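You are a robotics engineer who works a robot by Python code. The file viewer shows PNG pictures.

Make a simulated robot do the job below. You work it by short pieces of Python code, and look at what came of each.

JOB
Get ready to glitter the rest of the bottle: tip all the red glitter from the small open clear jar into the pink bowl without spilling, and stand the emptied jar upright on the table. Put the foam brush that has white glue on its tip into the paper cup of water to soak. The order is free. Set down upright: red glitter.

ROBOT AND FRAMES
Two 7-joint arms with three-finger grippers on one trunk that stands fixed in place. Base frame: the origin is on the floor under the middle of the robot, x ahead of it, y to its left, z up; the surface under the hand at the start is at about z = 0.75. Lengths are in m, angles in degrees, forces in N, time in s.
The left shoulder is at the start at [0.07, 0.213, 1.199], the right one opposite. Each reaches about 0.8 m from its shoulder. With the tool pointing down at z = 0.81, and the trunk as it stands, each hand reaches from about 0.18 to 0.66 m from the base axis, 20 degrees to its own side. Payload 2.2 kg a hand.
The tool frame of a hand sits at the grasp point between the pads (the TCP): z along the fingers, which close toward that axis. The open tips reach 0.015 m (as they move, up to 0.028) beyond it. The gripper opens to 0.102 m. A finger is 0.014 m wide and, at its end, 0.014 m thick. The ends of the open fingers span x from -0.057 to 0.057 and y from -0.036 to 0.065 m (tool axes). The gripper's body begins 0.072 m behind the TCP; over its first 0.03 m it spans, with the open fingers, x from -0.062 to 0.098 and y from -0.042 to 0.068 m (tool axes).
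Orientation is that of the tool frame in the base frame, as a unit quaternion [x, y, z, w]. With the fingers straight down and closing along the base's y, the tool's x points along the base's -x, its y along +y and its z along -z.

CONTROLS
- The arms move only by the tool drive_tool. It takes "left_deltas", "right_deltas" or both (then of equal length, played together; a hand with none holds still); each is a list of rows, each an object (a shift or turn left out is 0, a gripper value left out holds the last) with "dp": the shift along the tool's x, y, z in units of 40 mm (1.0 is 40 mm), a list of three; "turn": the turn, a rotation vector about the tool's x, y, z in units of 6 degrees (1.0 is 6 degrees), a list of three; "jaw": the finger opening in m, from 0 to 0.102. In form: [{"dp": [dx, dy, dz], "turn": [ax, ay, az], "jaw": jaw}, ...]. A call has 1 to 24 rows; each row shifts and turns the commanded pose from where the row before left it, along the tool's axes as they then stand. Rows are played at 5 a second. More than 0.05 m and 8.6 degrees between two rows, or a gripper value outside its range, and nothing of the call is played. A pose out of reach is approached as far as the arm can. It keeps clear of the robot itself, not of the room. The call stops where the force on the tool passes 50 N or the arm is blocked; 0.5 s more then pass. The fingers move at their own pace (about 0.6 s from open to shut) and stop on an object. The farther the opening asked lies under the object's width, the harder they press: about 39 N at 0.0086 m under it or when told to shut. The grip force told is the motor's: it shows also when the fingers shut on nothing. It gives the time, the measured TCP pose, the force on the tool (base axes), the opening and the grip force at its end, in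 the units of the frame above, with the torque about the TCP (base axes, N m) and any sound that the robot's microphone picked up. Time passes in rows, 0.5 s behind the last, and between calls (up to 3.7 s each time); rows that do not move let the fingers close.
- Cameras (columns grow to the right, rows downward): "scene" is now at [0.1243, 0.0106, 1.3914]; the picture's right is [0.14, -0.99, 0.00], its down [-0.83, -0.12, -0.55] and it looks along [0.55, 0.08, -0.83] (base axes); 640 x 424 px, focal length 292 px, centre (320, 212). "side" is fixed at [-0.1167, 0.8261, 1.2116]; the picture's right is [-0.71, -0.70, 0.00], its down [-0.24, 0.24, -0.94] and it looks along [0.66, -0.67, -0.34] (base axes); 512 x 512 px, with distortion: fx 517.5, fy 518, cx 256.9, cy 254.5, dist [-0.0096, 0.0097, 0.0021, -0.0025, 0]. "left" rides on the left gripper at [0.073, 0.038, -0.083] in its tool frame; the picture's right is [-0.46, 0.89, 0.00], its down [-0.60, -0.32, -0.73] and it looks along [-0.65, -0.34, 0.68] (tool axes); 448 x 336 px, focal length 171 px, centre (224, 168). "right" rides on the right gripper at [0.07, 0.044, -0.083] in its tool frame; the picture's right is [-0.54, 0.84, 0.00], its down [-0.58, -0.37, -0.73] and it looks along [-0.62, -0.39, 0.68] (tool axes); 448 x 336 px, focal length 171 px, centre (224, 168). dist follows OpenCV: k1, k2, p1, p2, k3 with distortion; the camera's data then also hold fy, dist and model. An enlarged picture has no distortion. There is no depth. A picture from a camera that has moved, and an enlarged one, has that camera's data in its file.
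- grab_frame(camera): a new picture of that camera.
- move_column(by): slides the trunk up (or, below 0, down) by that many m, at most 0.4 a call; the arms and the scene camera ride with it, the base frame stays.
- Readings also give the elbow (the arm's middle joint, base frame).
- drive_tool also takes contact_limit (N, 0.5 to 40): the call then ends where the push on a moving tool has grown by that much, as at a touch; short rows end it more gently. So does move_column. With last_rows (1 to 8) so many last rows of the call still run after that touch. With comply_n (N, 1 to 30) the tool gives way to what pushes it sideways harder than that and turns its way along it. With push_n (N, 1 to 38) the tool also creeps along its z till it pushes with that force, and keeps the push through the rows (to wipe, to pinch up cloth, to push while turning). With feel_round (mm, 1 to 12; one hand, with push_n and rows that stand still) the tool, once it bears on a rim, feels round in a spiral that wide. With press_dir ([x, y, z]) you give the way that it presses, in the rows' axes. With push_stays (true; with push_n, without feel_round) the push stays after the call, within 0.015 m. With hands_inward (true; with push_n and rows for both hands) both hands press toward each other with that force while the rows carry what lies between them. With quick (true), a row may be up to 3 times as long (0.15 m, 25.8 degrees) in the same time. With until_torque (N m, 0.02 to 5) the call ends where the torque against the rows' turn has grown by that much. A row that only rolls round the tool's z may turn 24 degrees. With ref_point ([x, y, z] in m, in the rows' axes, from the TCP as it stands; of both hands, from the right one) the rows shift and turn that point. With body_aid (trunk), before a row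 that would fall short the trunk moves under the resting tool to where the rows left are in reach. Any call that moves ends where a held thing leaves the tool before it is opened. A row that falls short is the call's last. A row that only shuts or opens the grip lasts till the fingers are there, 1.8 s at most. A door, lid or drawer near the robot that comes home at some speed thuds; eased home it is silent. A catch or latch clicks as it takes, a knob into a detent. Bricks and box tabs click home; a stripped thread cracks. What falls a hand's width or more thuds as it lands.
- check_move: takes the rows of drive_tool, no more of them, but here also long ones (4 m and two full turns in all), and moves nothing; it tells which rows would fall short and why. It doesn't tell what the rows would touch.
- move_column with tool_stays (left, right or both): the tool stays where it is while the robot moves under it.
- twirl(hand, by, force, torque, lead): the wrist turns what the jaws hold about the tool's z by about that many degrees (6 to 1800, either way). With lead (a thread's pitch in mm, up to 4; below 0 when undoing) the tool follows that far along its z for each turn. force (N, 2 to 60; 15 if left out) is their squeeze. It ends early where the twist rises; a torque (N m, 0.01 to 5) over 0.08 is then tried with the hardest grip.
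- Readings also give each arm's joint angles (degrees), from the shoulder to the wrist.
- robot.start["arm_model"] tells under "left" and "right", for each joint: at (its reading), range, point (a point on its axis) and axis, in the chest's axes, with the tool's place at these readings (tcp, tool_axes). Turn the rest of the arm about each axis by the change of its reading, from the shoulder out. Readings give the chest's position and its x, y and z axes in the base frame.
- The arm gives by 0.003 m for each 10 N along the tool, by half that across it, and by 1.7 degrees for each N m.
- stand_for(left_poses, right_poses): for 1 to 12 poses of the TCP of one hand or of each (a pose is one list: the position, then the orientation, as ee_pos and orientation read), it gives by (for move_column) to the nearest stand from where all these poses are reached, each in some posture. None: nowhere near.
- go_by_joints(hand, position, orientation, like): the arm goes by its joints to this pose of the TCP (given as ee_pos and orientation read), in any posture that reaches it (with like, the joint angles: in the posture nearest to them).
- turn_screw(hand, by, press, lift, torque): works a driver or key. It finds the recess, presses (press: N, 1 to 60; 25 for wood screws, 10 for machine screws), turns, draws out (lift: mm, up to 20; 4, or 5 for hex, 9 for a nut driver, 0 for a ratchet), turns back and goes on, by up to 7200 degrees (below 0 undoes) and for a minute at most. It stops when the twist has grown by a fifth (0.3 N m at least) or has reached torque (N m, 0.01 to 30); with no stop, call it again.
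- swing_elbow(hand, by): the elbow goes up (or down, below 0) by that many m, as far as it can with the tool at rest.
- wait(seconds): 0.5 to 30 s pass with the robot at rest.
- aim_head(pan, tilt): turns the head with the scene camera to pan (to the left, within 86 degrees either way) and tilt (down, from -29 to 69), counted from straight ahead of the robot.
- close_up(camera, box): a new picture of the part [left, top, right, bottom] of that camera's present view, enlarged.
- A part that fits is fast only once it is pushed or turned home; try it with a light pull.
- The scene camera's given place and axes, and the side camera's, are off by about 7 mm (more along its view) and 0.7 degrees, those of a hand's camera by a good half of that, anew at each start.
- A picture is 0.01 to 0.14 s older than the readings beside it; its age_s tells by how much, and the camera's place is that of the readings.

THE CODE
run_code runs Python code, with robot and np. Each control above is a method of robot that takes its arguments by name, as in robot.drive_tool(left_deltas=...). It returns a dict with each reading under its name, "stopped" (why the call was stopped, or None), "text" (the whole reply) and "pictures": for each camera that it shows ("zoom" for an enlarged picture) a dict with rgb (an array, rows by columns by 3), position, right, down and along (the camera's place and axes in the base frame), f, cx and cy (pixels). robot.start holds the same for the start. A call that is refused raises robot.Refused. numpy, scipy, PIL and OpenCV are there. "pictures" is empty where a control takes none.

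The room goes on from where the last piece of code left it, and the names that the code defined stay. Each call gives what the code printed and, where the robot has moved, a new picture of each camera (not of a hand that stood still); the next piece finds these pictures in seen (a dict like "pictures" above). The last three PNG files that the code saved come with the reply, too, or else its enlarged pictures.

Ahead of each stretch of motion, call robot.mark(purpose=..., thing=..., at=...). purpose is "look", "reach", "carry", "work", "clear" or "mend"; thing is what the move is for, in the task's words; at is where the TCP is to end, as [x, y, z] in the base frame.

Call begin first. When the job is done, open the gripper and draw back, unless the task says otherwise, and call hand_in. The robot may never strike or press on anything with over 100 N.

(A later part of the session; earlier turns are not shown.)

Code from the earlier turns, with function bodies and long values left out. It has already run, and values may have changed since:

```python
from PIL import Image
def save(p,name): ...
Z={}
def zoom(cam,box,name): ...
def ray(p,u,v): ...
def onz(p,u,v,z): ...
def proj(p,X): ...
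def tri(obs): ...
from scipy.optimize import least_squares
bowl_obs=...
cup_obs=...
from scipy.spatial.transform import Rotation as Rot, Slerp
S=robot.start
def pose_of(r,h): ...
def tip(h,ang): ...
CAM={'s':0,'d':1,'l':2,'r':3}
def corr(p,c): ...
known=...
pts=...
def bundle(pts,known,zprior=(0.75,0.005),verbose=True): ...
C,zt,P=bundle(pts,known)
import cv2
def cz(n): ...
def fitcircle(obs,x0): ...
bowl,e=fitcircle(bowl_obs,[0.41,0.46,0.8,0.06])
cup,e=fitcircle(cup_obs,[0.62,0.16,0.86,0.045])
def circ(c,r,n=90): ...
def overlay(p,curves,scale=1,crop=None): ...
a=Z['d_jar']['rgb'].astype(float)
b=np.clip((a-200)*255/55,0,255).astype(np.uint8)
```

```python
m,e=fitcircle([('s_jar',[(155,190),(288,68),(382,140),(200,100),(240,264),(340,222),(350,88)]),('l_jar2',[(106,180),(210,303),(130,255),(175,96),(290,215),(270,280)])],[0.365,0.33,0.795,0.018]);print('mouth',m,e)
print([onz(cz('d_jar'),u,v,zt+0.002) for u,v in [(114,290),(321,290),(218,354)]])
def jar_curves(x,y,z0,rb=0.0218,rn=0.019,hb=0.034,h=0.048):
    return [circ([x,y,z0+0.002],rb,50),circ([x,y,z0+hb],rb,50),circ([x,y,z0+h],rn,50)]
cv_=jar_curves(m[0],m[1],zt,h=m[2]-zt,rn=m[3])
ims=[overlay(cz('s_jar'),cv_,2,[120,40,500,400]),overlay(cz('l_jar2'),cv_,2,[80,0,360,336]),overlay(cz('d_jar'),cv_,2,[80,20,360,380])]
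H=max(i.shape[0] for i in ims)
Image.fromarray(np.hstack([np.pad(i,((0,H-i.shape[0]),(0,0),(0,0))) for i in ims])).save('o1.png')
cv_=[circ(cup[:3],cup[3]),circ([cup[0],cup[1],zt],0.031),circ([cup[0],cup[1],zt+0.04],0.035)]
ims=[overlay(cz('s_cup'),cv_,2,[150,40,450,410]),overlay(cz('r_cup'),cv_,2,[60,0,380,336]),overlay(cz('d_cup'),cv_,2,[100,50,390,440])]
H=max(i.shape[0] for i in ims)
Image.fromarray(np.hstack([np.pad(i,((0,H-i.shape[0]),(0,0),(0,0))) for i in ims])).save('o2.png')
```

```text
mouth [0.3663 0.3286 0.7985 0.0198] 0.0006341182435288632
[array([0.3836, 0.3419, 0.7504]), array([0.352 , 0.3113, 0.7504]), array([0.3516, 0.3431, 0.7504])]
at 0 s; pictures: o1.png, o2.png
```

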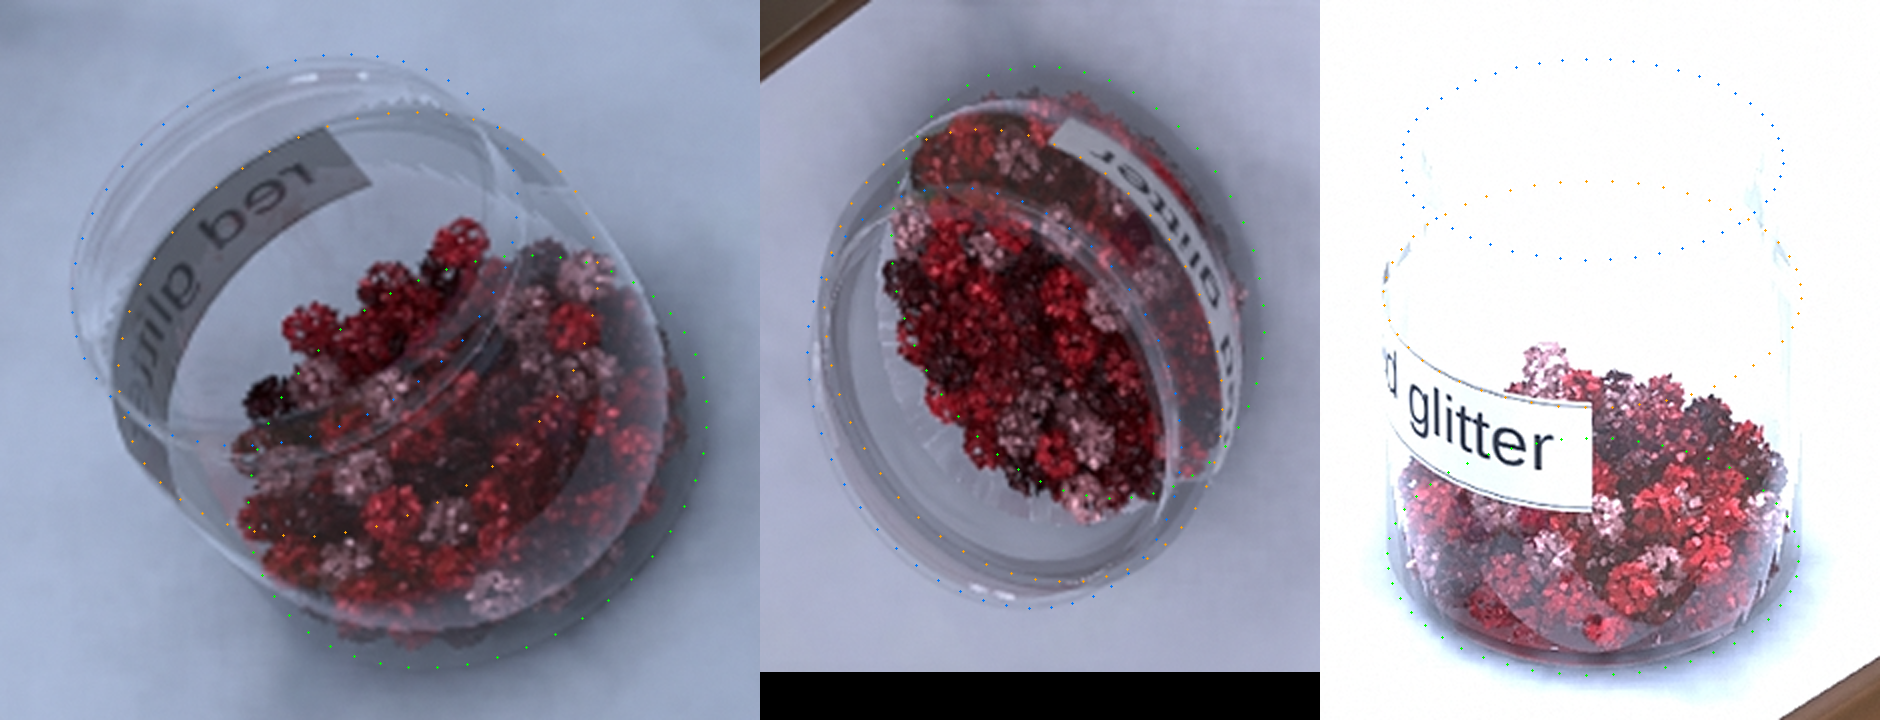

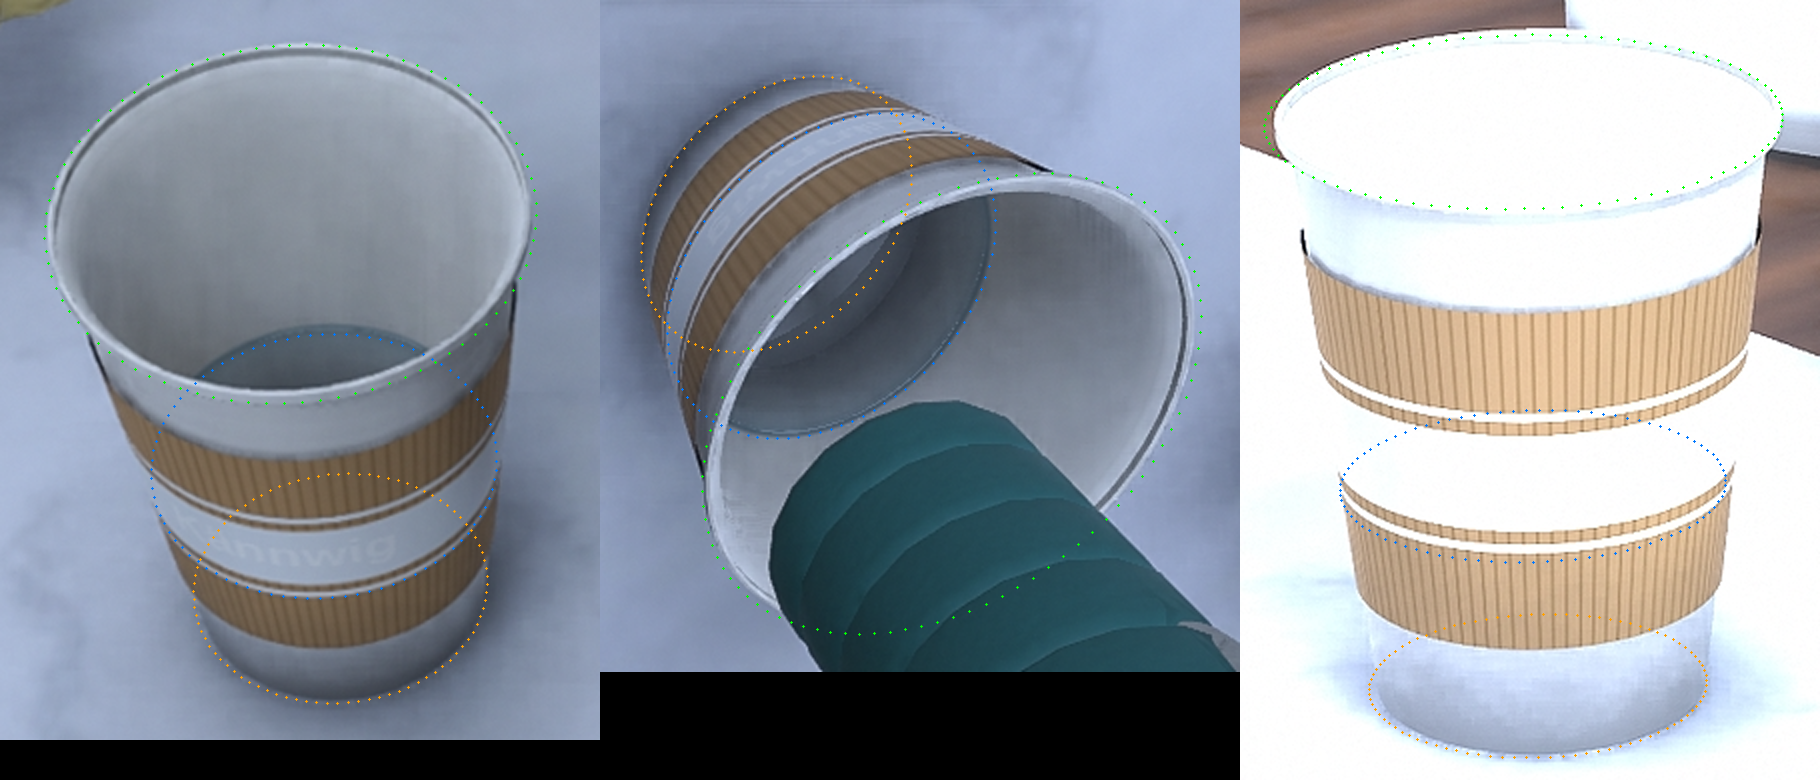

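```python
AM=S['arm_model']
def fk(h,q,chest=(0.0009,0.0004,1.2003),pts_=False):
    m_=AM[h];R=np.eye(3);t=np.zeros(3);J=[];Ax=[]
    for i in range(7):
        a=np.array(m_['axis'][i]);a=a/np.linalg.norm(a);p=np.array(m_['point'][i])
        J.append(R@p+t+chest);Ax.append(R@a)
        Ri=Rot.from_rotvec(a*np.radians(q[i]-m_['at'][i])).as_matrix()
        t=t+R@(p-Ri@p);R=R@Ri
    pos=R@np.array(m_['tcp'])+t+chest; Rt=R@np.array(m_['tool_axes']).T
    return (pos,Rt,np.array(J),np.array(Ax)) if pts_ else (pos,Rt)
def ik(h,p,R,q0,chest=(0.0009,0.0004,1.2003),it=150):
    q=np.array(q0,float);rg=np.array(AM[h]['range'])
    for _ in range(it):
        pos,Rt,J,Ax=fk(h,q,chest,True)
        e=np.r_[p-pos,0.2*Rot.from_matrix(R@Rt.T).as_rotvec()]
        if np.linalg.norm(e)<1e-4: break
        Jm=np.vstack([np.cross(Ax,pos-J).T,0.2*Ax.T])
        for k in range(2):
            dq=Jm.T@np.linalg.solve(Jm@Jm.T+1e-4*np.eye(6),e)
            bad=((q<=rg[:,0]+2.01)&(dq<0))|((q>=rg[:,1]-2.01)&(dq>0))
            if not bad.any(): break
            Jm[:,bad]=0
        dq=np.degrees(dq); dq*=min(1,12/max(np.abs(dq).max(),1e-9))
        q=np.clip(q+dq,rg[:,0]+2,rg[:,1]-2)
    return q,np.linalg.norm(e)
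def Rax(ax,deg): 
    ax=np.array(ax,float); return Rot.from_rotvec(ax/np.linalg.norm(ax)*np.radians(deg)).as_matrix()
def toolR(head,pitch,up):
    # tool z at heading `head`, pitched down by `pitch`; tool-plane direction at angle `up` points upward
    z=np.array([1.,0,0]);u=np.array([0,0,1.]);v=np.cross(z,u)
    R0=np.stack([u,v,z],1)@Rax([0,0,1],-up)
    return Rax([0,0,1],head)@Rax([0,1,0],pitch)@R0
print(fk('left',S['left_joint angles']))
rng=np.random.default_rng(0)
def sols(h,p,R,n=25,chest=(0.0009,0.0004,1.2003)):
    rg=np.array(AM[h]['range']);out=[]
    for _ in range(n):
        q,e=ik(h,p,R,rng.uniform(rg[:,0],rg[:,1]),chest,it=70)
        if e<1e-3: out.append((np.minimum(q-rg[:,0],rg[:,1]-q).min(),q))
    out.sort(key=lambda a:-a[0]);return out
def P7(p,R): return list(map(float,p))+list(map(float,Rot.from_matrix(R).as_quat()))
for head in (0,-20,-40):
  for up in (90,330):
    R=toolR(head,10,up);p=np.array([0.366,0.3286,0.79])-0.01*R[:,2]
    o=sols('left',p,R,15)
    r=robot.stand_for(left_poses=[P7(p,R)])
    print(head,up,r['text'][:200])
    for mg,q in o[:3]: print('   ',round(mg),np.round(q),fk('left',q,pts_=True)[2][[3,5]].round(2).tolist())
```

```text
(array([0.4018, 0.4257, 1.1078]), array([[-1.    , -0.0015,  0.0019],
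       [-0.0015,  1.    ,  0.0008],
       [-0.0019,  0.0008, -1.    ]]))
0 90 by: 0.0
    2 [-23. -21.  46. 106. -88.  49. -10.] [[-0.02, 0.13, 0.93], [0.15, 0.33, 0.83]]
    2 [  45.  -21.  134.  106. -138.  113.  -36.] [[0.26, 0.13, 0.98], [0.15, 0.33, 0.83]]
    2 [  45.  -21.  134.  106. -139.  113.  -36.] [[0.26, 0.13, 0.98], [0.15, 0.33, 0.83]]
0 330 by: 0.0
    38 [-23.  61. -46. 106.  93.  57. 106.] [[0.03, 0.47, 1.04], [0.15, 0.33, 0.83]]
    26 [ -40.   42.  -14.  106. -105.  -34.  -70.] [[-0.05, 0.41, 1.01], [0.15, 0.33, 0.83]]
    24 [-39.   7.  17. 106. 140. -18.  23.] [[-0.1, 0.26, 0.95], [0.15, 0.33, 0.83]]
-20 90 by: 0.0
    47 [   2.   72.  -76.   97. -103.  -57.   69.] [[0.08, 0.49, 1.08], [0.16, 0.4, 0.83]]
    7 [-40.  30.   9.  97. 157. -30. 138.] [[-0.07, 0.37, 0.98], [0.16, 0.4, 0.83]]
    6 [ 154.  114.  141.   97. -117.  -46.   75.] [[0.03, 0.48, 1.07], [0.16, 0.4, 0.83]]
-20 330 by: 0.0
    43 [  7.  73. -82.  97.  78.  59. 129.] [[0.09, 0.49, 1.08], [0.16, 0.4, 0.83]]
    18 [-39.  26.  13.  97. 146. -32.  26.] [[-0.07, 0.35, 0.97], [0.16, 0.4, 0.83]]
    4 [  53.   65. -143.   97.  -86.  -78.  -52.] [[0.17, 0.48, 1.1], [0.16, 0.4, 0.83]]
-40 90 by: 0.0
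    60 [ -4.  72. -61.  84.  39.  53. -80.] [[0.08, 0.49, 1.08], [0.2, 0.47, 0.83]]
    35 [-31.  54. -11.  84.  -4.  46. -51.] [[0.0, 0.45, 1.03], [0.2, 0.47, 0.83]]
    35 [  21.   73.  -93.   84. -129.  -59.   93.] [[0.11, 0.49, 1.09], [0.2, 0.47, 0.83]]
-40 330 by: 0.0
    42 [-24.  20.  28.  84. 115. -68.  45.] [[-0.02, 0.33, 0.94], [0.2, 0.47, 0.83]]
    33 [ -28.   27.   20.   84.  -54.   61. -139.] [[-0.03, 0.36, 0.95], [0.2, 0.47, 0.83]]
    23 [  -4.   72.  -60.   84. -141.  -53.  -20.] [[0.08, 0.49, 1.08], [0.2, 0.47, 0.83]]
at 0 s; pictures: scene, side
```

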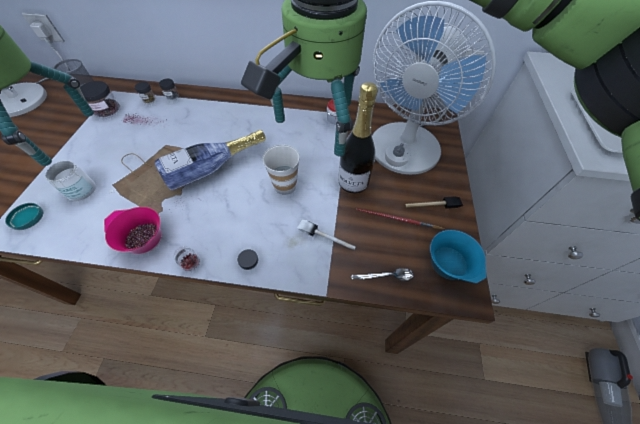

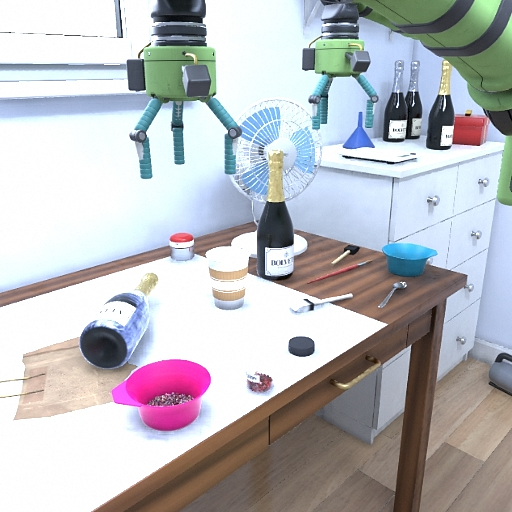

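```python
def rows_from(poses,p0,R0,jaws=None):
    rows=[];p,R=np.array(p0),R0
    for i,(p1,R1) in enumerate(poses):
        row={'dp':(R.T@(np.array(p1)-p)/0.04).tolist(),'turn':(np.degrees(Rot.from_matrix(R.T@R1).as_rotvec())/6).tolist()}
        if jaws is not None and jaws[i] is not None: row['jaw']=float(jaws[i])
        rows.append(row);p,R=np.array(p1),R1
    return rows
def slerp(R0,R1,s): return R0@Rot.from_rotvec(Rot.from_matrix(R0.T@R1).as_rotvec()*s).as_matrix()
def ang(R0,R1): return np.degrees(np.linalg.norm(Rot.from_matrix(R0.T@R1).as_rotvec()))
def bez(Ps,s):
    Ps=[np.array(a,float) for a in Ps]
    while len(Ps)>1: Ps=[a*(1-s)+b*s for a,b in zip(Ps,Ps[1:])]
    return Ps[0]
def simq(h,poses,q0,every=3):
    q=np.array(q0,float)
    for i,(p,R) in enumerate(poses):
        q,e=ik(h,np.array(p),R,q)
        if i%every==every-1 or i==len(poses)-1 or e>1e-3: print('  ',i,np.round(p,3),np.round(q),round(e,4),fk(h,q,pts_=True)[2][[3,5]].round(2).tolist())
    return q
pL,RL=pose_of(S,'left');pR,RR=pose_of(S,'right')
jar=np.array([0.3663,0.3286]);ZT=0.7495
for head,up,sg in ((0,330,-1),(0,90,1),(-20,330,-1),(-20,90,1)):
    Rg=toolR(head,10,up);pg=np.r_[jar,0.79]-0.01*Rg[:,2]
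    pre=pg-0.07*Rg[:,2]+[0,0,0.01]
    way=[(bez([pL,[0.33,0.40,0.95],pre],s),slerp(RL,Rg,s)) for s in np.linspace(0,1,13)[1:]]
    way+=[(pg,Rg),(pg+[0,0,0.07],Rg)]
    pb=np.array([0.40,0.464,0.86]);Rb=toolR(0,10,up)
    way+=[(pb,Rb@Rax([0,0,1],sg*a)) for a in (0,40,80,120,170)]
    print(head,up,ang(RL,Rg))
    simq('left',way,S['left_joint angles'])
    print(robot.check_move(left_deltas=rows_from(way,pL,RL))['text'])
```

```text
0 330 157.128740359702
   2 [0.367 0.409 1.03 ] [  -5.   63.   34.  112.   92. -107.   46.] 0.0 [[0.08, 0.49, 1.07], [0.32, 0.49, 1.22]]
   5 [0.337 0.388 0.955] [-19.  29.  52. 120.  86. -98.  56.] 0.0 [[0.01, 0.38, 0.96], [0.22, 0.5, 1.1]]
   8 [0.311 0.361 0.883] [-24.  -3.  58. 122.  84. -81.  56.] 0.0 [[-0.04, 0.22, 0.92], [0.13, 0.44, 0.96]]
   11 [0.288 0.329 0.814] [-36. -21.  44. 113. 103. -49.  47.] 0.0 [[-0.08, 0.12, 0.96], [0.08, 0.33, 0.85]]
   14 [0.4   0.464 0.86 ] [-19.   6.  47. 102.  91. -45.  74.] 0.0 [[-0.01, 0.27, 0.91], [0.19, 0.46, 0.9]]
   17 [0.4   0.464 0.86 ] [-37.  29.  26. 102. 136. -16. 170.] 0.0 [[-0.06, 0.37, 0.98], [0.19, 0.46, 0.9]]
   18 [0.4   0.464 0.86 ] [-31.  16.  24. 101. 162. -13. 170.] 0.0631 [[-0.06, 0.31, 0.94], [0.19, 0.41, 0.86]]
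left hand would fall short: row 19 (row 19: joint 5, 7 at its end (1 is at the shoulder); short by 0.003 m and 23.0 degrees; another posture of the arm reaches the last pose; with body_aid the robot looks for a place from which the rows are in reach)
0 90 114.40449733788566
   2 [0.367 0.409 1.03 ] [  -4.   71.   22.  135.   65. -109.   13.] 0.0001 [[0.09, 0.5, 1.11], [0.3, 0.36, 1.23]]
   3 [0.357 0.403 1.005] [ -15.   63.   28.  142.   53. -105.    4.] 0.0033 [[0.06, 0.49, 1.07], [0.27, 0.35, 1.19]]
   4 [0.347 0.396 0.98 ] [-26.  60.  30. 142.  46. -95.  -4.] 0.0264 [[0.03, 0.48, 1.06], [0.26, 0.36, 1.16]]
   5 [0.337 0.388 0.955] [-33.  46.  32. 142.  35. -83. -21.] 0.0426 [[-0.01, 0.44, 1.02], [0.24, 0.37, 1.11]]
   6 [0.328 0.38  0.931] [-28.   5.  38. 142.  28. -69. -68.] 0.0421 [[-0.05, 0.26, 0.93], [0.19, 0.36, 1.04]]
   7 [0.319 0.371 0.907] [ -27.  -17.   44.  142.   36.  -58. -101.] 0.0229 [[-0.05, 0.14, 0.93], [0.15, 0.33, 1.0]]
   8 [0.311 0.361 0.883] [ -36.  -20.   40.  141.   43.  -47. -113.] 0.0 [[-0.08, 0.13, 0.95], [0.13, 0.32, 0.98]]
   11 [0.288 0.329 0.814] [ -50.   -7.   27.  121.   93.  -28. -170.] 0.0493 [[-0.14, 0.19, 0.99], [0.08, 0.32, 0.88]]
   12 [0.356 0.329 0.792] [ -40.    3.   19.  112.   92.  -16. -170.] 0.0326 [[-0.1, 0.24, 0.95], [0.14, 0.32, 0.85]]
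   14 [0.4   0.464 0.86 ] [ -26.   13.   39.  102.  100.  -35. -168.] 0.0 [[-0.03, 0.3, 0.93], [0.19, 0.46, 0.9]]
   17 [0.4   0.464 0.86 ] [ -41.   38.   20.  102.    2.   12. -170.] 0.0001 [[-0.06, 0.41, 1.01], [0.19, 0.46, 0.9]]
   18 [0.4   0.464 0.86 ] [ -34.   25.   29.  102.  -57.   20. -170.] 0.0 [[-0.06, 0.35, 0.97], [0.19, 0.46, 0.9]]
left hand would fall short: row 5, 6, 7, 8, 9, 10, 11, 12, 13, 14, 15 (row 5: joint 4 at its end (1 is at the shoulder); short by 0.023 m and 8.0 degrees; another posture of the arm reaches the last pose; with body_aid the robot looks for a place from which the rows are in reach)
-20 330 142.22095913550922
   2 [0.367 0.411 1.03 ] [  -4.   69.   28.  108.   97. -105.   43.] 0.0 [[0.09, 0.5, 1.1], [0.34, 0.49, 1.23]]
   5 [0.338 0.395 0.955] [ -18.   40.   47.  111.   93. -100.   52.] 0.0 [[0.02, 0.42, 0.99], [0.25, 0.53, 1.1]]
   8 [0.313 0.377 0.883] [-25.  14.  53. 110.  93. -88.  55.] 0.0 [[-0.03, 0.31, 0.93], [0.16, 0.5, 0.97]]
   11 [0.292 0.356 0.814] [-25.  -8.  57. 102.  98. -77.  53.] 0.0 [[-0.04, 0.19, 0.92], [0.09, 0.43, 0.85]]
   14 [0.4   0.464 0.86 ] [ -9.  -2.  57. 102.  82. -58.  73.] 0.0 [[0.04, 0.23, 0.9], [0.19, 0.46, 0.9]]
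   17 [0.4   0.464 0.86 ] [  38.   -8.  108.  102.   44. -105.  169.] 0.0001 [[0.25, 0.2, 0.96], [0.19, 0.46, 0.9]]
   18 [0.4   0.464 0.86 ] [  76.   19.  145.  103.  -16. -113.  170.] 0.0163 [[0.34, 0.33, 1.11], [0.2, 0.47, 0.91]]
left hand would fall short: row 19 (row 19: joint 5, 7 at its end (1 is at the shoulder); short by 0.003 m and 23.0 degrees; another posture of the arm reaches the last pose; with body_aid the robot looks for a place from which the rows are in reach)
-20 90 127.87069806358568
   2 [0.367 0.411 1.03 ] [  -7.   65.   29.  135.   65. -108.    4.] 0.0 [[0.08, 0.49, 1.08], [0.29, 0.38, 1.23]]
   3 [0.357 0.406 1.005] [ -18.   55.   36.  142.   54. -103.   -9.] 0.0012 [[0.04, 0.47, 1.04], [0.26, 0.37, 1.19]]
   4 [0.348 0.401 0.98 ] [-27.  45.  40. 142.  49. -91. -25.] 0.0185 [[0.0, 0.44, 1.01], [0.24, 0.39, 1.15]]
   5 [0.338 0.395 0.955] [-32.  30.  43. 142.  46. -78. -48.] 0.0241 [[-0.05, 0.38, 0.98], [0.2, 0.39, 1.1]]
   6 [0.329 0.389 0.931] [-36.  13.  43. 142.  46. -65. -72.] 0.0145 [[-0.08, 0.3, 0.95], [0.17, 0.39, 1.06]]
   8 [0.313 0.377 0.883] [ -52.   12.   35.  132.   68.  -31. -111.] 0.0 [[-0.14, 0.29, 1.0], [0.12, 0.39, 0.98]]
   11 [0.292 0.356 0.814] [ -34.   -5.   47.  110.   96.  -67. -170.] 0.0517 [[-0.08, 0.21, 0.94], [0.1, 0.41, 0.88]]
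   12 [0.357 0.332 0.792] [ -24.   -8.   43.  106.   83.  -64. -170.] 0.0515 [[-0.03, 0.19, 0.92], [0.16, 0.39, 0.86]]
   13 [0.357 0.332 0.862] [ -25.   -5.   46.  115.   90.  -65. -170.] 0.0058 [[-0.04, 0.21, 0.92], [0.16, 0.4, 0.91]]
   14 [0.4   0.464 0.86 ] [ -13.    1.   53.  102.   85.  -53. -167.] 0.0 [[0.02, 0.24, 0.9], [0.19, 0.46, 0.9]]
   17 [0.4   0.464 0.86 ] [ -41.   38.   20.  102.    2.   12. -170.] 0.0 [[-0.06, 0.41, 1.01], [0.19, 0.46, 0.9]]
   18 [0.4   0.464 0.86 ] [ -34.   25.   29.  102.  -57.   20. -170.] 0.0 [[-0.06, 0.35, 0.97], [0.19, 0.46, 0.9]]
left hand would fall short: row 5, 6, 7, 8, 9, 10, 11, 12 (row 5: joint 4 at its end (1 is at the shoulder); short by 0.018 m and 7.0 degrees; another posture of the arm reaches the last pose; with body_aid the robot looks for a place from which the rows are in reach)
at 0 s; pictures: scene, side
```

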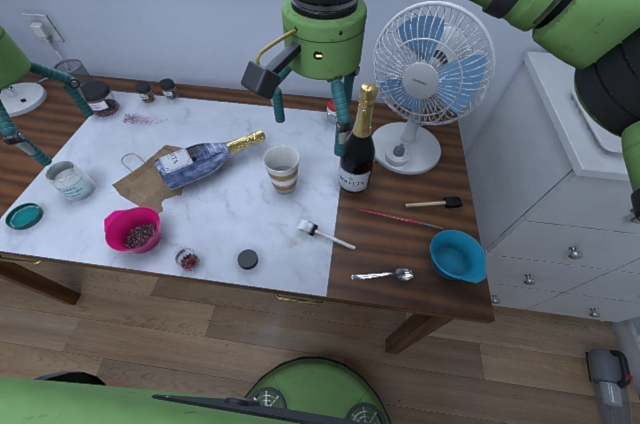

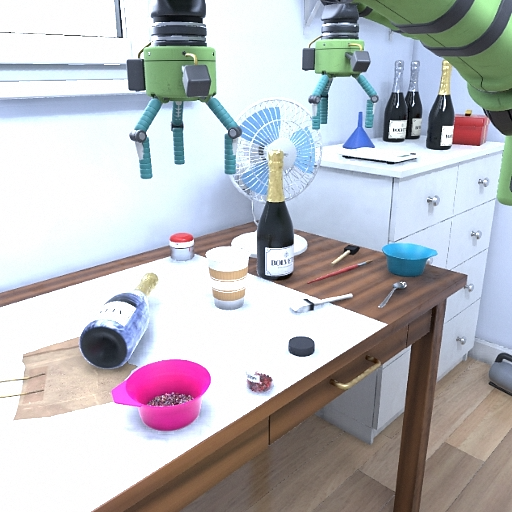

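```python
for head,up,sg in ((-15,330,1),):
    Rg=toolR(head,10,up);pg=np.r_[jar,0.792]-0.01*Rg[:,2]
    pre=pg-0.07*Rg[:,2]+[0,0,0.01]
    way=[(bez([pL,[0.33,0.40,0.95],pre],s),slerp(RL,Rg,s)) for s in np.linspace(0,1,13)[1:]]
    way+=[(pg,Rg),(pg+[0,0,0.07],Rg)]
    pb=np.array([0.40,0.464,0.86])
    way+=[(pb,toolR(-10,10-a/10,up)@Rax([0,0,1],sg*a)) for a in (0,40,80,120,180)]
    simq('left',way,S['left_joint angles'])
    print(robot.check_move(left_deltas=rows_from(way,pL,RL))['text'])
hend=P['hend'];btip=(P['tipA']+P['tipB'])/2
b=btip-hend;print('brush len',np.linalg.norm(b));b[2]=0;b/=np.linalg.norm(b);bh=np.degrees(np.arctan2(b[1],b[0]));print(bh)
for up in (300,0,60,120,180,240):
  for hf in (20,20-360):
    # 'up' = tool-plane direction that points to the handle's end
    Rg=toolR(bh-180,90,up);pg=np.r_[(hend+0.022*b)[:2],ZT+0.029]
    way=[(pR+(pg+[0,0,0.06]-pR)*s,slerp(RR,Rg,s)) for s in np.linspace(0,1,6)[1:]]+[(pg,Rg),(pg+[0,0,0.1],Rg)]
    pc=np.array([0.62,0.155,1.02])
    way+=[(bez([pg+[0,0,0.1],[0.45,0.08,1.02],pc],s),toolR(bh-180+(hf-bh+180)*s,90-70*s**2,up)) for s in np.linspace(0,1,12)[1:]]
    way+=[(pc-[0,0,0.13],way[-1][1])]
    print('up',up,'hf',hf,'pre-turn',round(ang(RR,Rg)))
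    try: print(robot.check_move(right_deltas=rows_from(way,pR,RR))['text'])
    except Exception as ex: print(ex)
```

```text
2 [0.367 0.411 1.03 ] [  -5.   67.   30.  109.   96. -106.   44.] 0.0 [[0.09, 0.5, 1.1], [0.34, 0.49, 1.22]]
   5 [0.338 0.393 0.956] [ -18.   37.   48.  114.   91. -100.   54.] 0.0 [[0.02, 0.41, 0.98], [0.25, 0.52, 1.1]]
   8 [0.312 0.373 0.884] [-25.  10.  55. 113.  91. -87.  56.] 0.0 [[-0.04, 0.29, 0.93], [0.15, 0.49, 0.97]]
   11 [0.29  0.349 0.816] [-25. -14.  59. 106.  96. -75.  54.] 0.0 [[-0.04, 0.16, 0.92], [0.09, 0.4, 0.85]]
   14 [0.4   0.464 0.86 ] [ -8.   5.  58.  95.  87. -68.  69.] 0.0 [[0.04, 0.26, 0.9], [0.19, 0.5, 0.9]]
   17 [0.4   0.464 0.86 ] [ -3.   3.  63.  85.  98. -73. -65.] 0.0 [[0.07, 0.25, 0.9], [0.19, 0.5, 0.85]]
   18 [0.4   0.464 0.86 ] [   1.    2.   67.   79.  100.  -78. -131.] 0.0 [[0.09, 0.25, 0.9], [0.19, 0.5, 0.83]]
every row is in reach
brush len 0.14996934272443446
71.90096604215297
up 300 hf 20 pre-turn 12
right hand would fall short: row 13, 14, 15, 16, 17, 18, 19 (row 13: joint 7 at its end (1 is at the shoulder); short by 0.023 m and 12.0 degrees; another posture of the arm reaches the last pose; with body_aid the robot looks for a place from which the rows are in reach)
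up 300 hf -340 pre-turn 12
every row is in reach
up 0 hf 20 pre-turn 72
right hand would fall short: row 5, 6, 7, 8, 9, 10, 11, 12, 13, 14, 15, 16, 17, 18, 19 (row 5: joint 7 at its end (1 is at the shoulder); short by 0.016 m and 4.0 degrees; another posture of the arm reaches the last pose; with body_aid the robot looks for a place from which the rows are in reach)
up 0 hf -340 pre-turn 72
right hand would fall short: row 5, 6, 7 (row 5: joint 7 at its end (1 is at the shoulder); short by 0.016 m and 4.0 degrees; another posture of the arm reaches the last pose; with body_aid the robot looks for a place from which the rows are in reach)
up 60 hf 20 pre-turn 132
right hand would fall short: row 3, 4, 5, 6, 7, 8, 9, 10, 11, 12, 13, 14, 15, 16, 17 (row 3: joint 7 at its end (1 is at the shoulder); short by 0.021 m and 9.0 degrees; another posture of the arm reaches the last pose; with body_aid the robot looks for a place from which the rows are in reach)
up 60 hf -340 pre-turn 132
right hand would fall short: row 3, 4, 5, 6, 7, 8, 9, 10 (row 3: joint 7 at its end (1 is at the shoulder); short by 0.021 m and 9.0 degrees; another posture of the arm reaches the last pose; with body_aid the robot looks for a place from which the rows are in reach)
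up 120 hf 20 pre-turn 168
every row is in reach
up 120 hf -340 pre-turn 168
every row is in reach
up 180 hf 20 pre-turn 108
every row is in reach
up 180 hf -340 pre-turn 108
every row is in reach
up 240 hf 20 pre-turn 48
every row is in reach
up 240 hf -340 pre-turn 48
every row is in reach
at 0 s; pictures: scene, side
```

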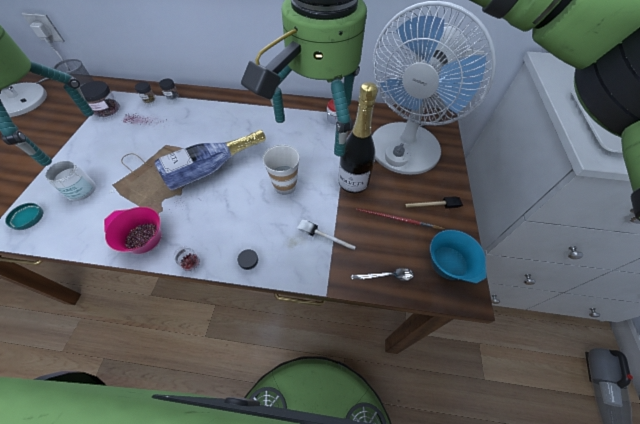

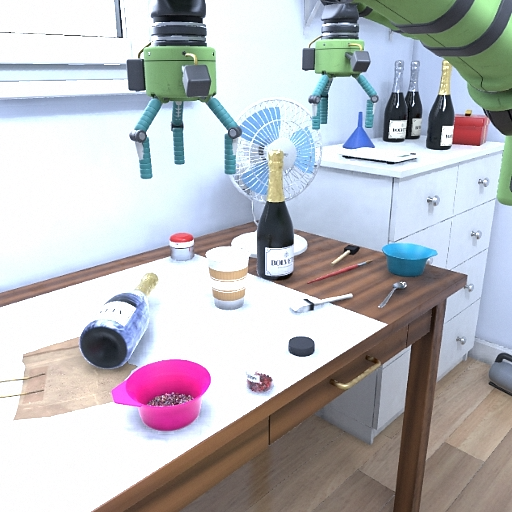

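```python
def tipz(jaw): return 0.028-(0.055-np.sqrt(0.055**2-((jaw-0.029)/2)**2))
def hand_spheres(h,jaw):
    out=[];Rr=jaw/2+0.007;tz=tipz(jaw)
    for a in (90,210,330):
        e=np.array([np.cos(np.radians(a)),np.sin(np.radians(a)),0])
        for z in np.linspace(tz-0.006,tz-0.048,7): out.append((e*Rr+[0,0,z],0.007,'f%d'%a))
        k=e*(Rr+0.007)+[0,0,tz-0.053];out.append((k,0.012,'k%d'%a))
        for s in np.linspace(0.2,1,5): out.append((k*(1-s)+s*(e*0.03+[0,0,-0.075]),0.009,'p%d'%a))
    for z in np.linspace(-0.08,-0.24,12):
        for a in np.arange(0,360,20): out.append((np.array([0.04*np.cos(np.radians(a)),0.04*np.sin(np.radians(a)),z]),0.009,'body'))
    cp=np.array([0.073,0.038,-0.083]) if h=='left' else np.array([0.07,0.044,-0.083])
    al=np.array([-0.65,-0.34,0.68]) if h=='left' else np.array([-0.62,-0.39,0.68])
    out.append((cp-0.013*al,0.024,'cam'))
    for z in (-0.092,-0.11): out.append((np.array([-0.045,0.026,z]),0.018,'box'))
    return out
def d_cyl(X,c,r,z0,z1):
    dr=np.hypot(X[:,0]-c[0],X[:,1]-c[1])-r;dz=np.maximum(z0-X[:,2],X[:,2]-z1)
    return np.where((dr<0)&(dz<0),np.maximum(dr,dz),np.hypot(np.maximum(dr,0),np.maximum(dz,0)))
def d_shell(X,c,r0,r1,z0,z1):
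    q=np.stack([np.hypot(X[:,0]-c[0],X[:,1]-c[1]),X[:,2]],1);a=np.array([r0,z0]);d=np.array([r1,z1])-a
    t=np.clip((q-a)@d/(d@d),0,1);return np.linalg.norm(q-a-t[:,None]*d,axis=1)
bot=tri([(corr(S['pictures']['scene'],C[0]),369,87),(corr(S['pictures']['side'],C[1]),275,151)]);print('bottle top',bot);bot=bot[0]
OBS={'table':lambda X:np.where((X[:,0]>0.331)&(X[:,2]<ZT),X[:,2]-ZT,np.hypot(np.maximum(0.331-X[:,0],0),np.maximum(X[:,2]-ZT,0))),
'bowl':lambda X:d_shell(X,bowl,0.046,0.06,ZT,0.802),'jar':lambda X:d_cyl(X,jar,0.0215,ZT,ZT+0.049),
'cup':lambda X:d_shell(X,cup,0.031,0.045,ZT,0.861),
'bottle':lambda X:np.minimum(d_cyl(X,bot,0.044,ZT,ZT+0.2),d_cyl(X,bot,0.02,ZT,bot[2]))}
def clearance(h,poses,jaws,extra=[]):
    best={}
    for i,(p,R) in enumerate(poses):
        sp=hand_spheres(h,jaws[i] if hasattr(jaws,'__len__') else jaws)+extra
        X=np.array([s[0] for s in sp])@R.T+p;rr=np.array([s[1] for s in sp])
        for k,f in OBS.items():
            d=f(X)-rr;j=d.argmin()
            if k not in best or d[j]<best[k][0]: best[k]=(round(float(d[j]),4),i,sp[j][2])
    print(best)
def ease(n,a=3,b=3):
    w=np.ones(n)
    for i in range(min(a,n)): w[i]=min(w[i],(i+1)/(a+1))
    for i in range(min(b,n)): w[n-1-i]=min(w[n-1-i],(i+1)/(b+1))
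    return np.cumsum(w)/w.sum()
def steps(rows): return round(max(np.linalg.norm(r['dp']) for r in rows)*0.04,4),round(max(np.linalg.norm(r['turn']) for r in rows)*6,2)
Rg=toolR(-15,10,330)
PIN=np.array([0,0,0.012])-0.01645*np.array([np.cos(np.radians(330)),np.sin(np.radians(330)),0])
pg=np.r_[jar,ZT+0.025]-Rg@PIN
pre=pg-0.055*Rg[:,2]
ss=ease(24,3,4)
way=[(bez([pL,[0.33,0.40,0.97],pre-0.05*Rg[:,2]+[0,0,0.02],pre],s),slerp(RL,Rg,s)) for s in ss]
jaws=[0.1 if s<0.5 else 0.08 for s in ss]
rows=rows_from(way,pL,RL,jaws);print(pg,pre,steps(rows))
clearance('left',way+[(pg,Rg)],jaws+[0.08])
print(robot.check_move(left_deltas=rows)['text'])
```

```text
bottle top (array([ 0.6632, -0.0265,  1.0418]), [0.0002, 0.0002])
[0.3576 0.3309 0.7928] [0.3053 0.3449 0.8023] (np.float64(0.0228), np.float64(7.12))
{'table': (0.0101, 24, 'k210'), 'bowl': (0.0425, 24, 'f210'), 'jar': (0.0123, 24, 'f90'), 'cup': (0.2424, 24, 'f330'), 'bottle': (0.3876, 24, 'f90')}
every row is in reach
at 0 s; pictures: scene, side
```

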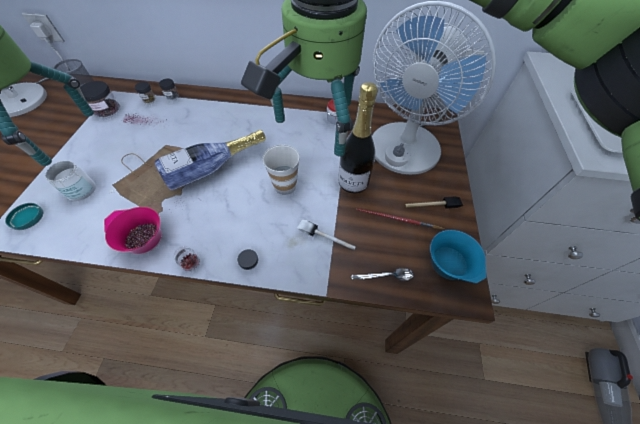

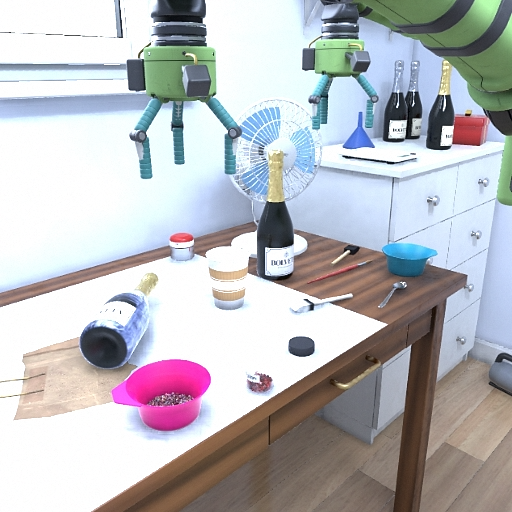

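```python
robot.mark(purpose='reach',thing='small clear jar of red glitter',at=pg.tolist())
r=robot.drive_tool(left_deltas=rows);last=r
print(r['text'])
p,R=pose_of(r,'left');print(p-pre,ang(R,Rg))
```

```text
t: 5.4
left_ee_pos: [0.3068, 0.3449, 0.8006]
left_orientation: [0.707, -0.293, 0.638, -0.084]
left_force: [0.1, 0.1, 0.2]
left_torque: [0.02, 0.02, -0.01]
left_finger_gap: 0.0779
left_grip_force: 0.0
left_joint angles: [-28.0, -9.5, 49.7, 102.7, 100.3, -65.6, 50.8]
left_elbow: [-0.0565, 0.1869, 0.9227]
right_ee_pos: [0.4528, 0.0412, 1.13]
right_orientation: [0.0, 1.0, 0.001, 0.0]
right_force: [0.2, 0.1, 0.1]
right_torque: [0.01, 0.0, -0.02]
right_finger_gap: 0.0995
right_grip_force: 0.1
right_joint angles: [104.2, 5.7, -81.0, 79.9, -77.7, 102.5, -103.3]
right_elbow: [0.3621, -0.2137, 1.2759]
left joints allow a turn about the tool's z of: [140.0, -160.0]
trunk travel left (down, up): [-0.737, 0.203]
chest position: [0.0005, 0.0003, 1.1992]
chest axes: [[1.0, 0.0, 0.0], [0.0, 1.0, -0.0001], [0.0, 0.0001, 1.0]]
head pan, tilt: [8.1, 56.5]
[ 0.0015 -0.     -0.0017] 0.11832844638070765
at 5 s; pictures: scene, left, side
```

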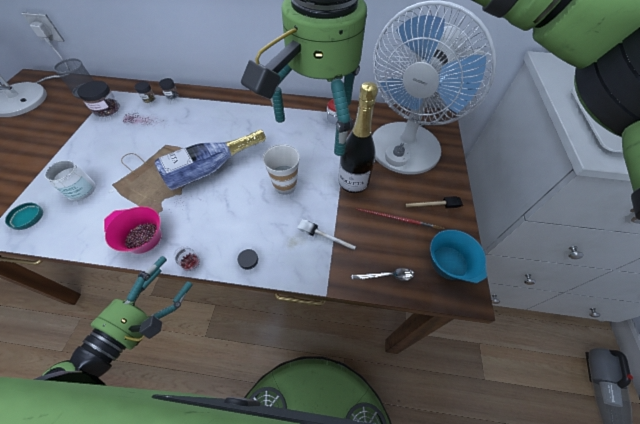

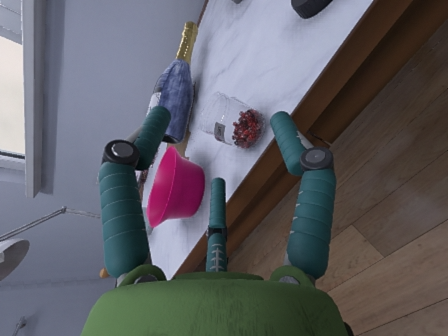

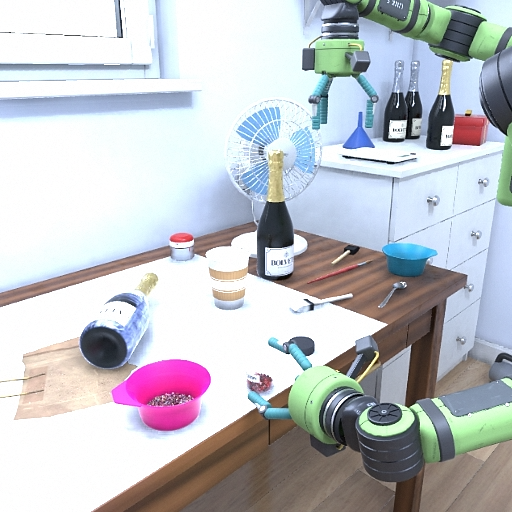

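```python
def zoom(cam,box,name,sv=False):
    p=robot.close_up(camera=cam,box=box)['pictures']['zoom'];Z[name]=p
    if sv: save(p,name+'.png')
    return p
def tip_curves(r,h):
    p,R=pose_of(r,h);jaw=r[h+'_finger_gap'];out=[]
    for a in (90,210,330):
        e=np.array([np.cos(np.radians(a)),np.sin(np.radians(a)),0])
        out.append(circ(e*(jaw/2+0.007)+[0,0,tipz(jaw)],0.007,24)@R.T+p)
    return [np.vstack(out)]
zoom('left',[135,75,315,210],'l_2');zoom('scene',[135,240,215,305],'s_2');zoom('side',[230,330,325,425],'d_2')
cv_=jar_curves(jar[0],jar[1],ZT,rb=0.0215,rn=0.019,h=0.048)+tip_curves(last,'left')
for n,sc in (('l_2',3),('s_2',2),('d_2',2)): Image.fromarray(overlay(cz(n),cv_,sc)).save(n+'.png')
```

```text
at 5 s; pictures: l_2.png, s_2.png, d_2.png
```

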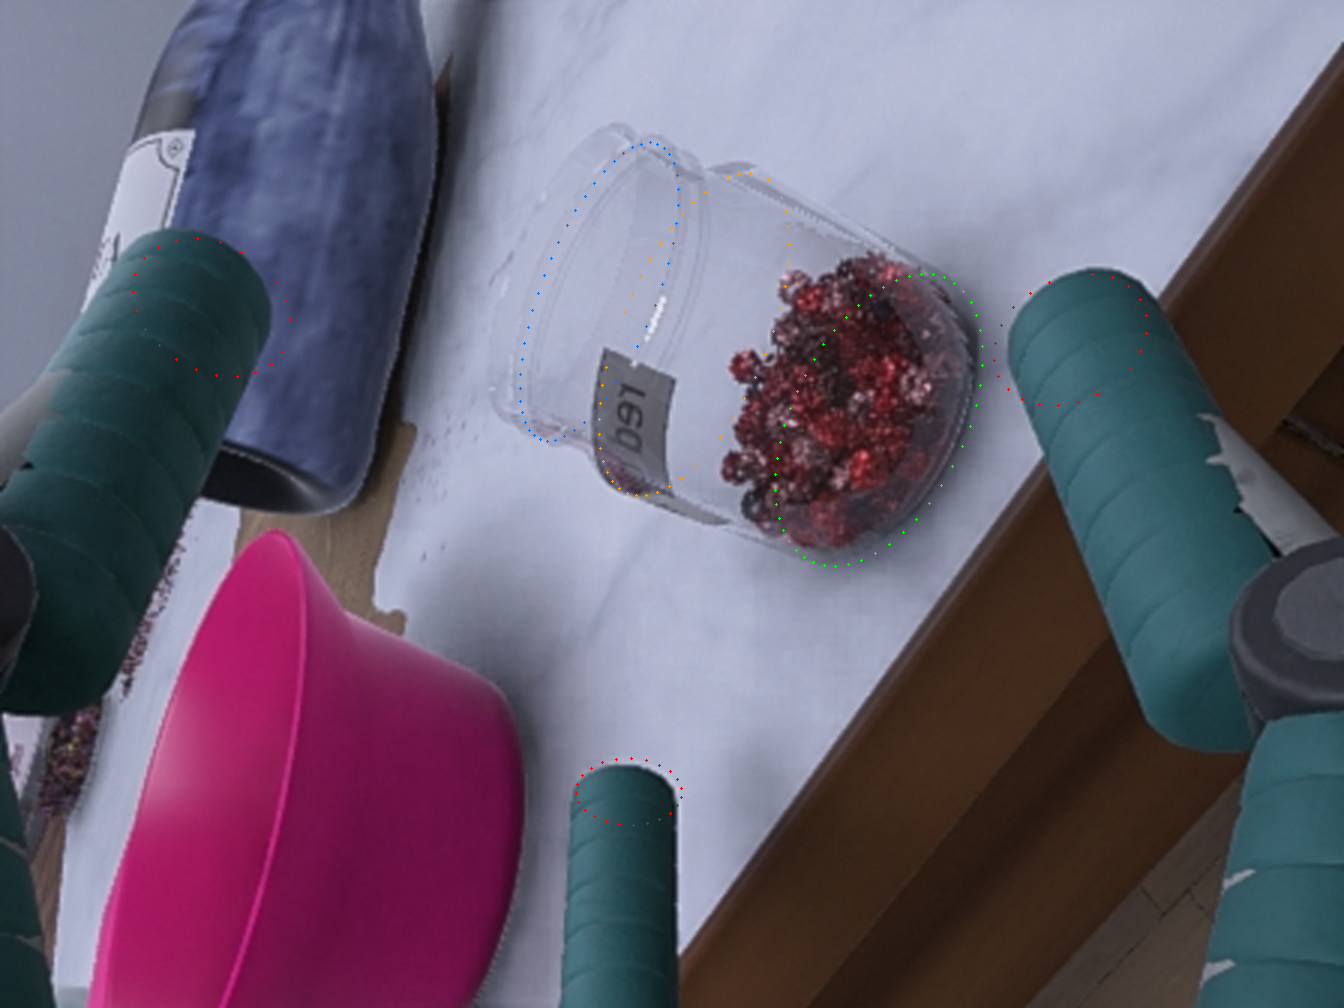

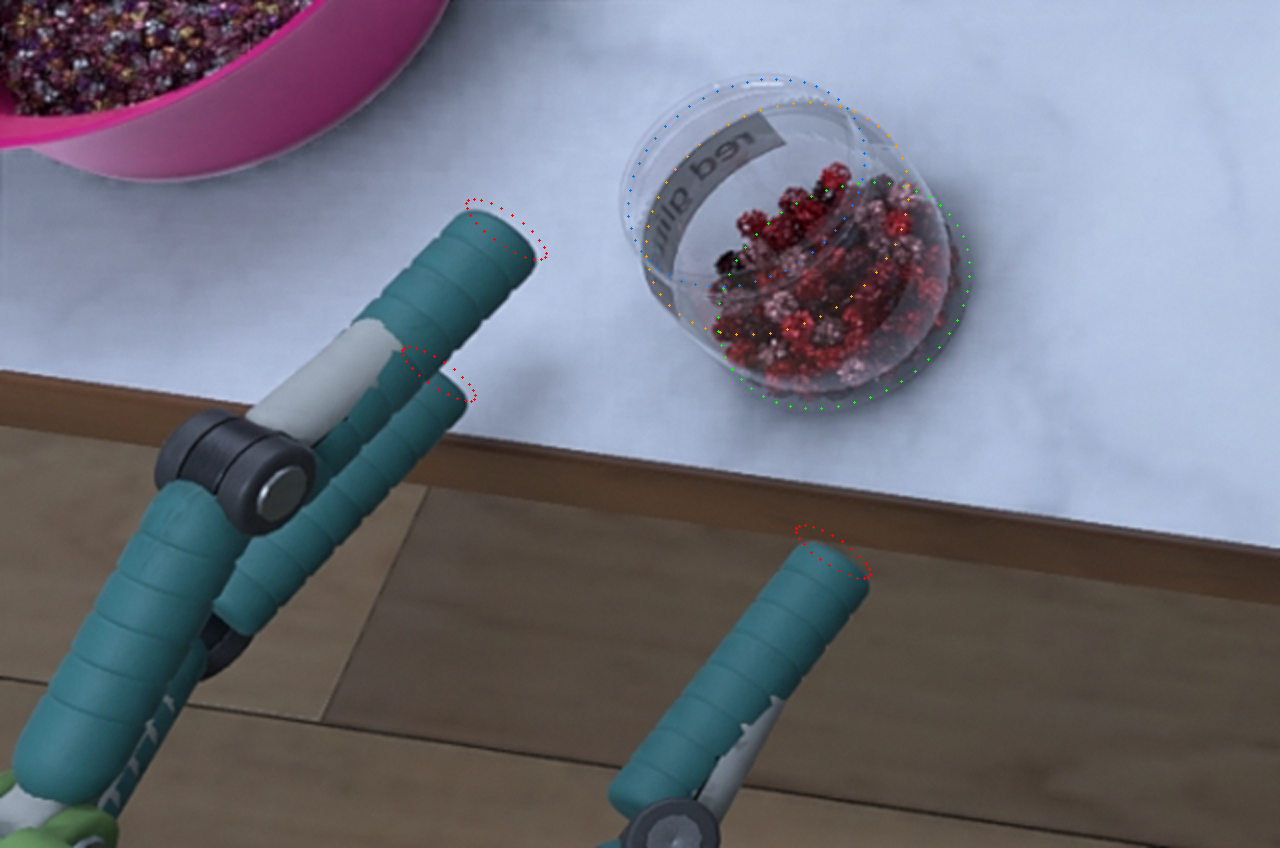

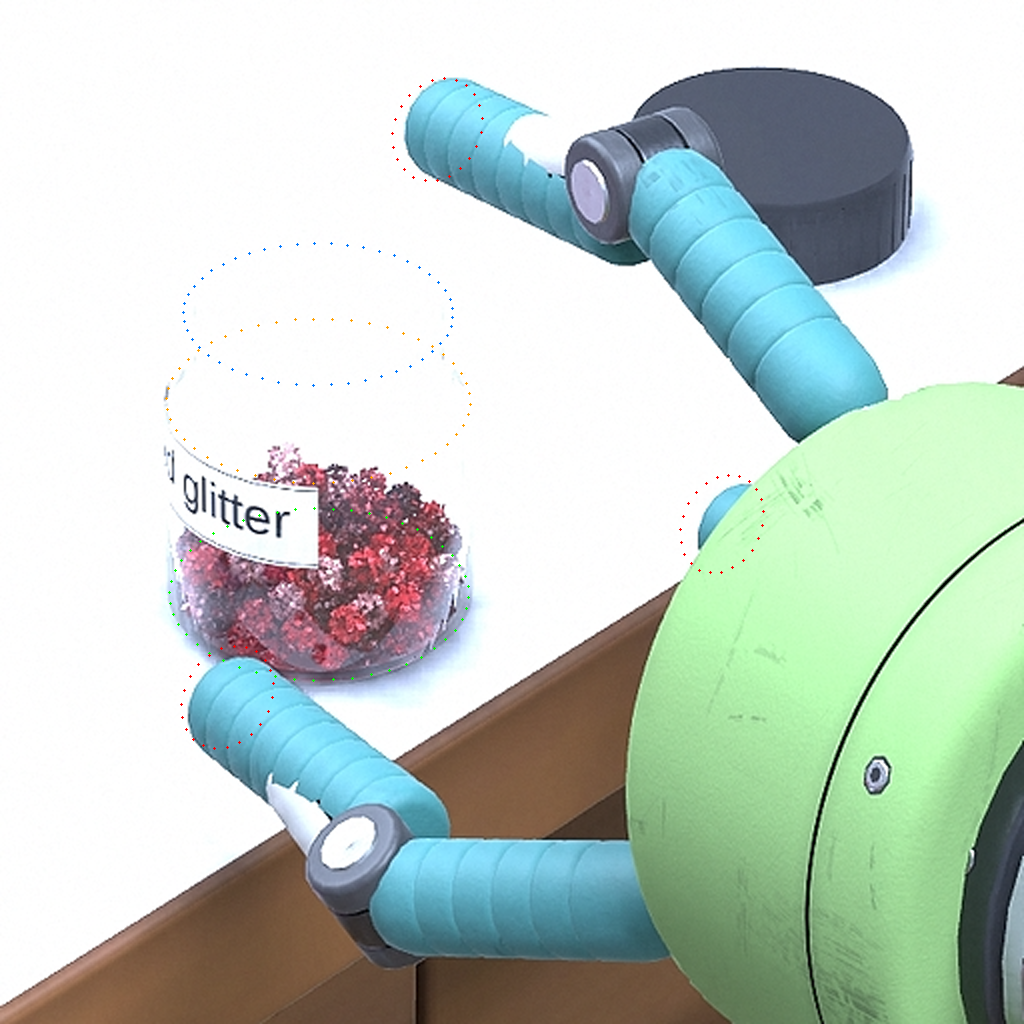

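```python
def brief(r,h):
    print('stopped:',r['stopped'],'t',r['t'])
    for k in ('ee_pos','orientation','force','torque','finger_gap','grip_force','joint angles','elbow'): print(' ',k,r[h+'_'+k])
    print([l for l in r['text'].split('\n') if not l.startswith(('left_','right_','t:','chest axes','head','trunk'))])
jar=np.array([0.3668,0.3288])
PIN=np.array([0,0,0.010])-0.01645*np.array([np.cos(np.radians(330)),np.sin(np.radians(330)),0])
pg=np.r_[jar,ZT+0.0255]-Rg@PIN
p,R=pose_of(last,'left')
ss=ease(7,1,3)
way=[(p+(pg-p)*s,slerp(R,Rg,s)) for s in ss]+[(pg,Rg)]*5
jaws=[None,None,None,None,0.072,0.069,0.066, 0.061,0.056,0.052,0.048,None]
rows=rows_from(way,p,R,jaws)
robot.mark(purpose='reach',thing='small clear jar of red glitter',at=pg.tolist())
r=robot.drive_tool(left_deltas=rows);last=r;brief(r,'left');print(pose_of(r,'left')[0]-pg)
zoom('left',[135,90,315,225],'l_3');zoom('scene',[150,232,220,290],'s_3');zoom('side',[215,335,305,425],'d_3')
cv_=jar_curves(jar[0],jar[1],ZT,rb=0.0215,rn=0.019,h=0.051)+tip_curves(last,'left')
for n,sc in (('l_3',2),('s_3',1.5),('d_3',1.5)): Image.fromarray(overlay(cz(n),cv_,sc)).save(n+'.png')
```

```text
stopped: None t 8.5
  ee_pos [0.359, 0.3305, 0.7935]
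  orientation [0.708, -0.295, 0.636, -0.084]
  force [0.2, 0.7, -0.7]
  torque [0.02, -0.04, 0.06]
  finger_gap 0.046
  grip_force 2.4
  joint angles [-21.5, -9.3, 45.6, 100.6, 93.4, -61.3, 53.0]
  elbow [-0.0215, 0.185, 0.9091]
["left joints allow a turn about the tool's z of: [220.0, -120.0]", 'chest position: [0.0005, 0.0002, 1.1997]']
[-0.001  -0.0001  0.0006]
at 9 s; pictures: scene, left, side, l_3.png, s_3.png, d_3.png
```

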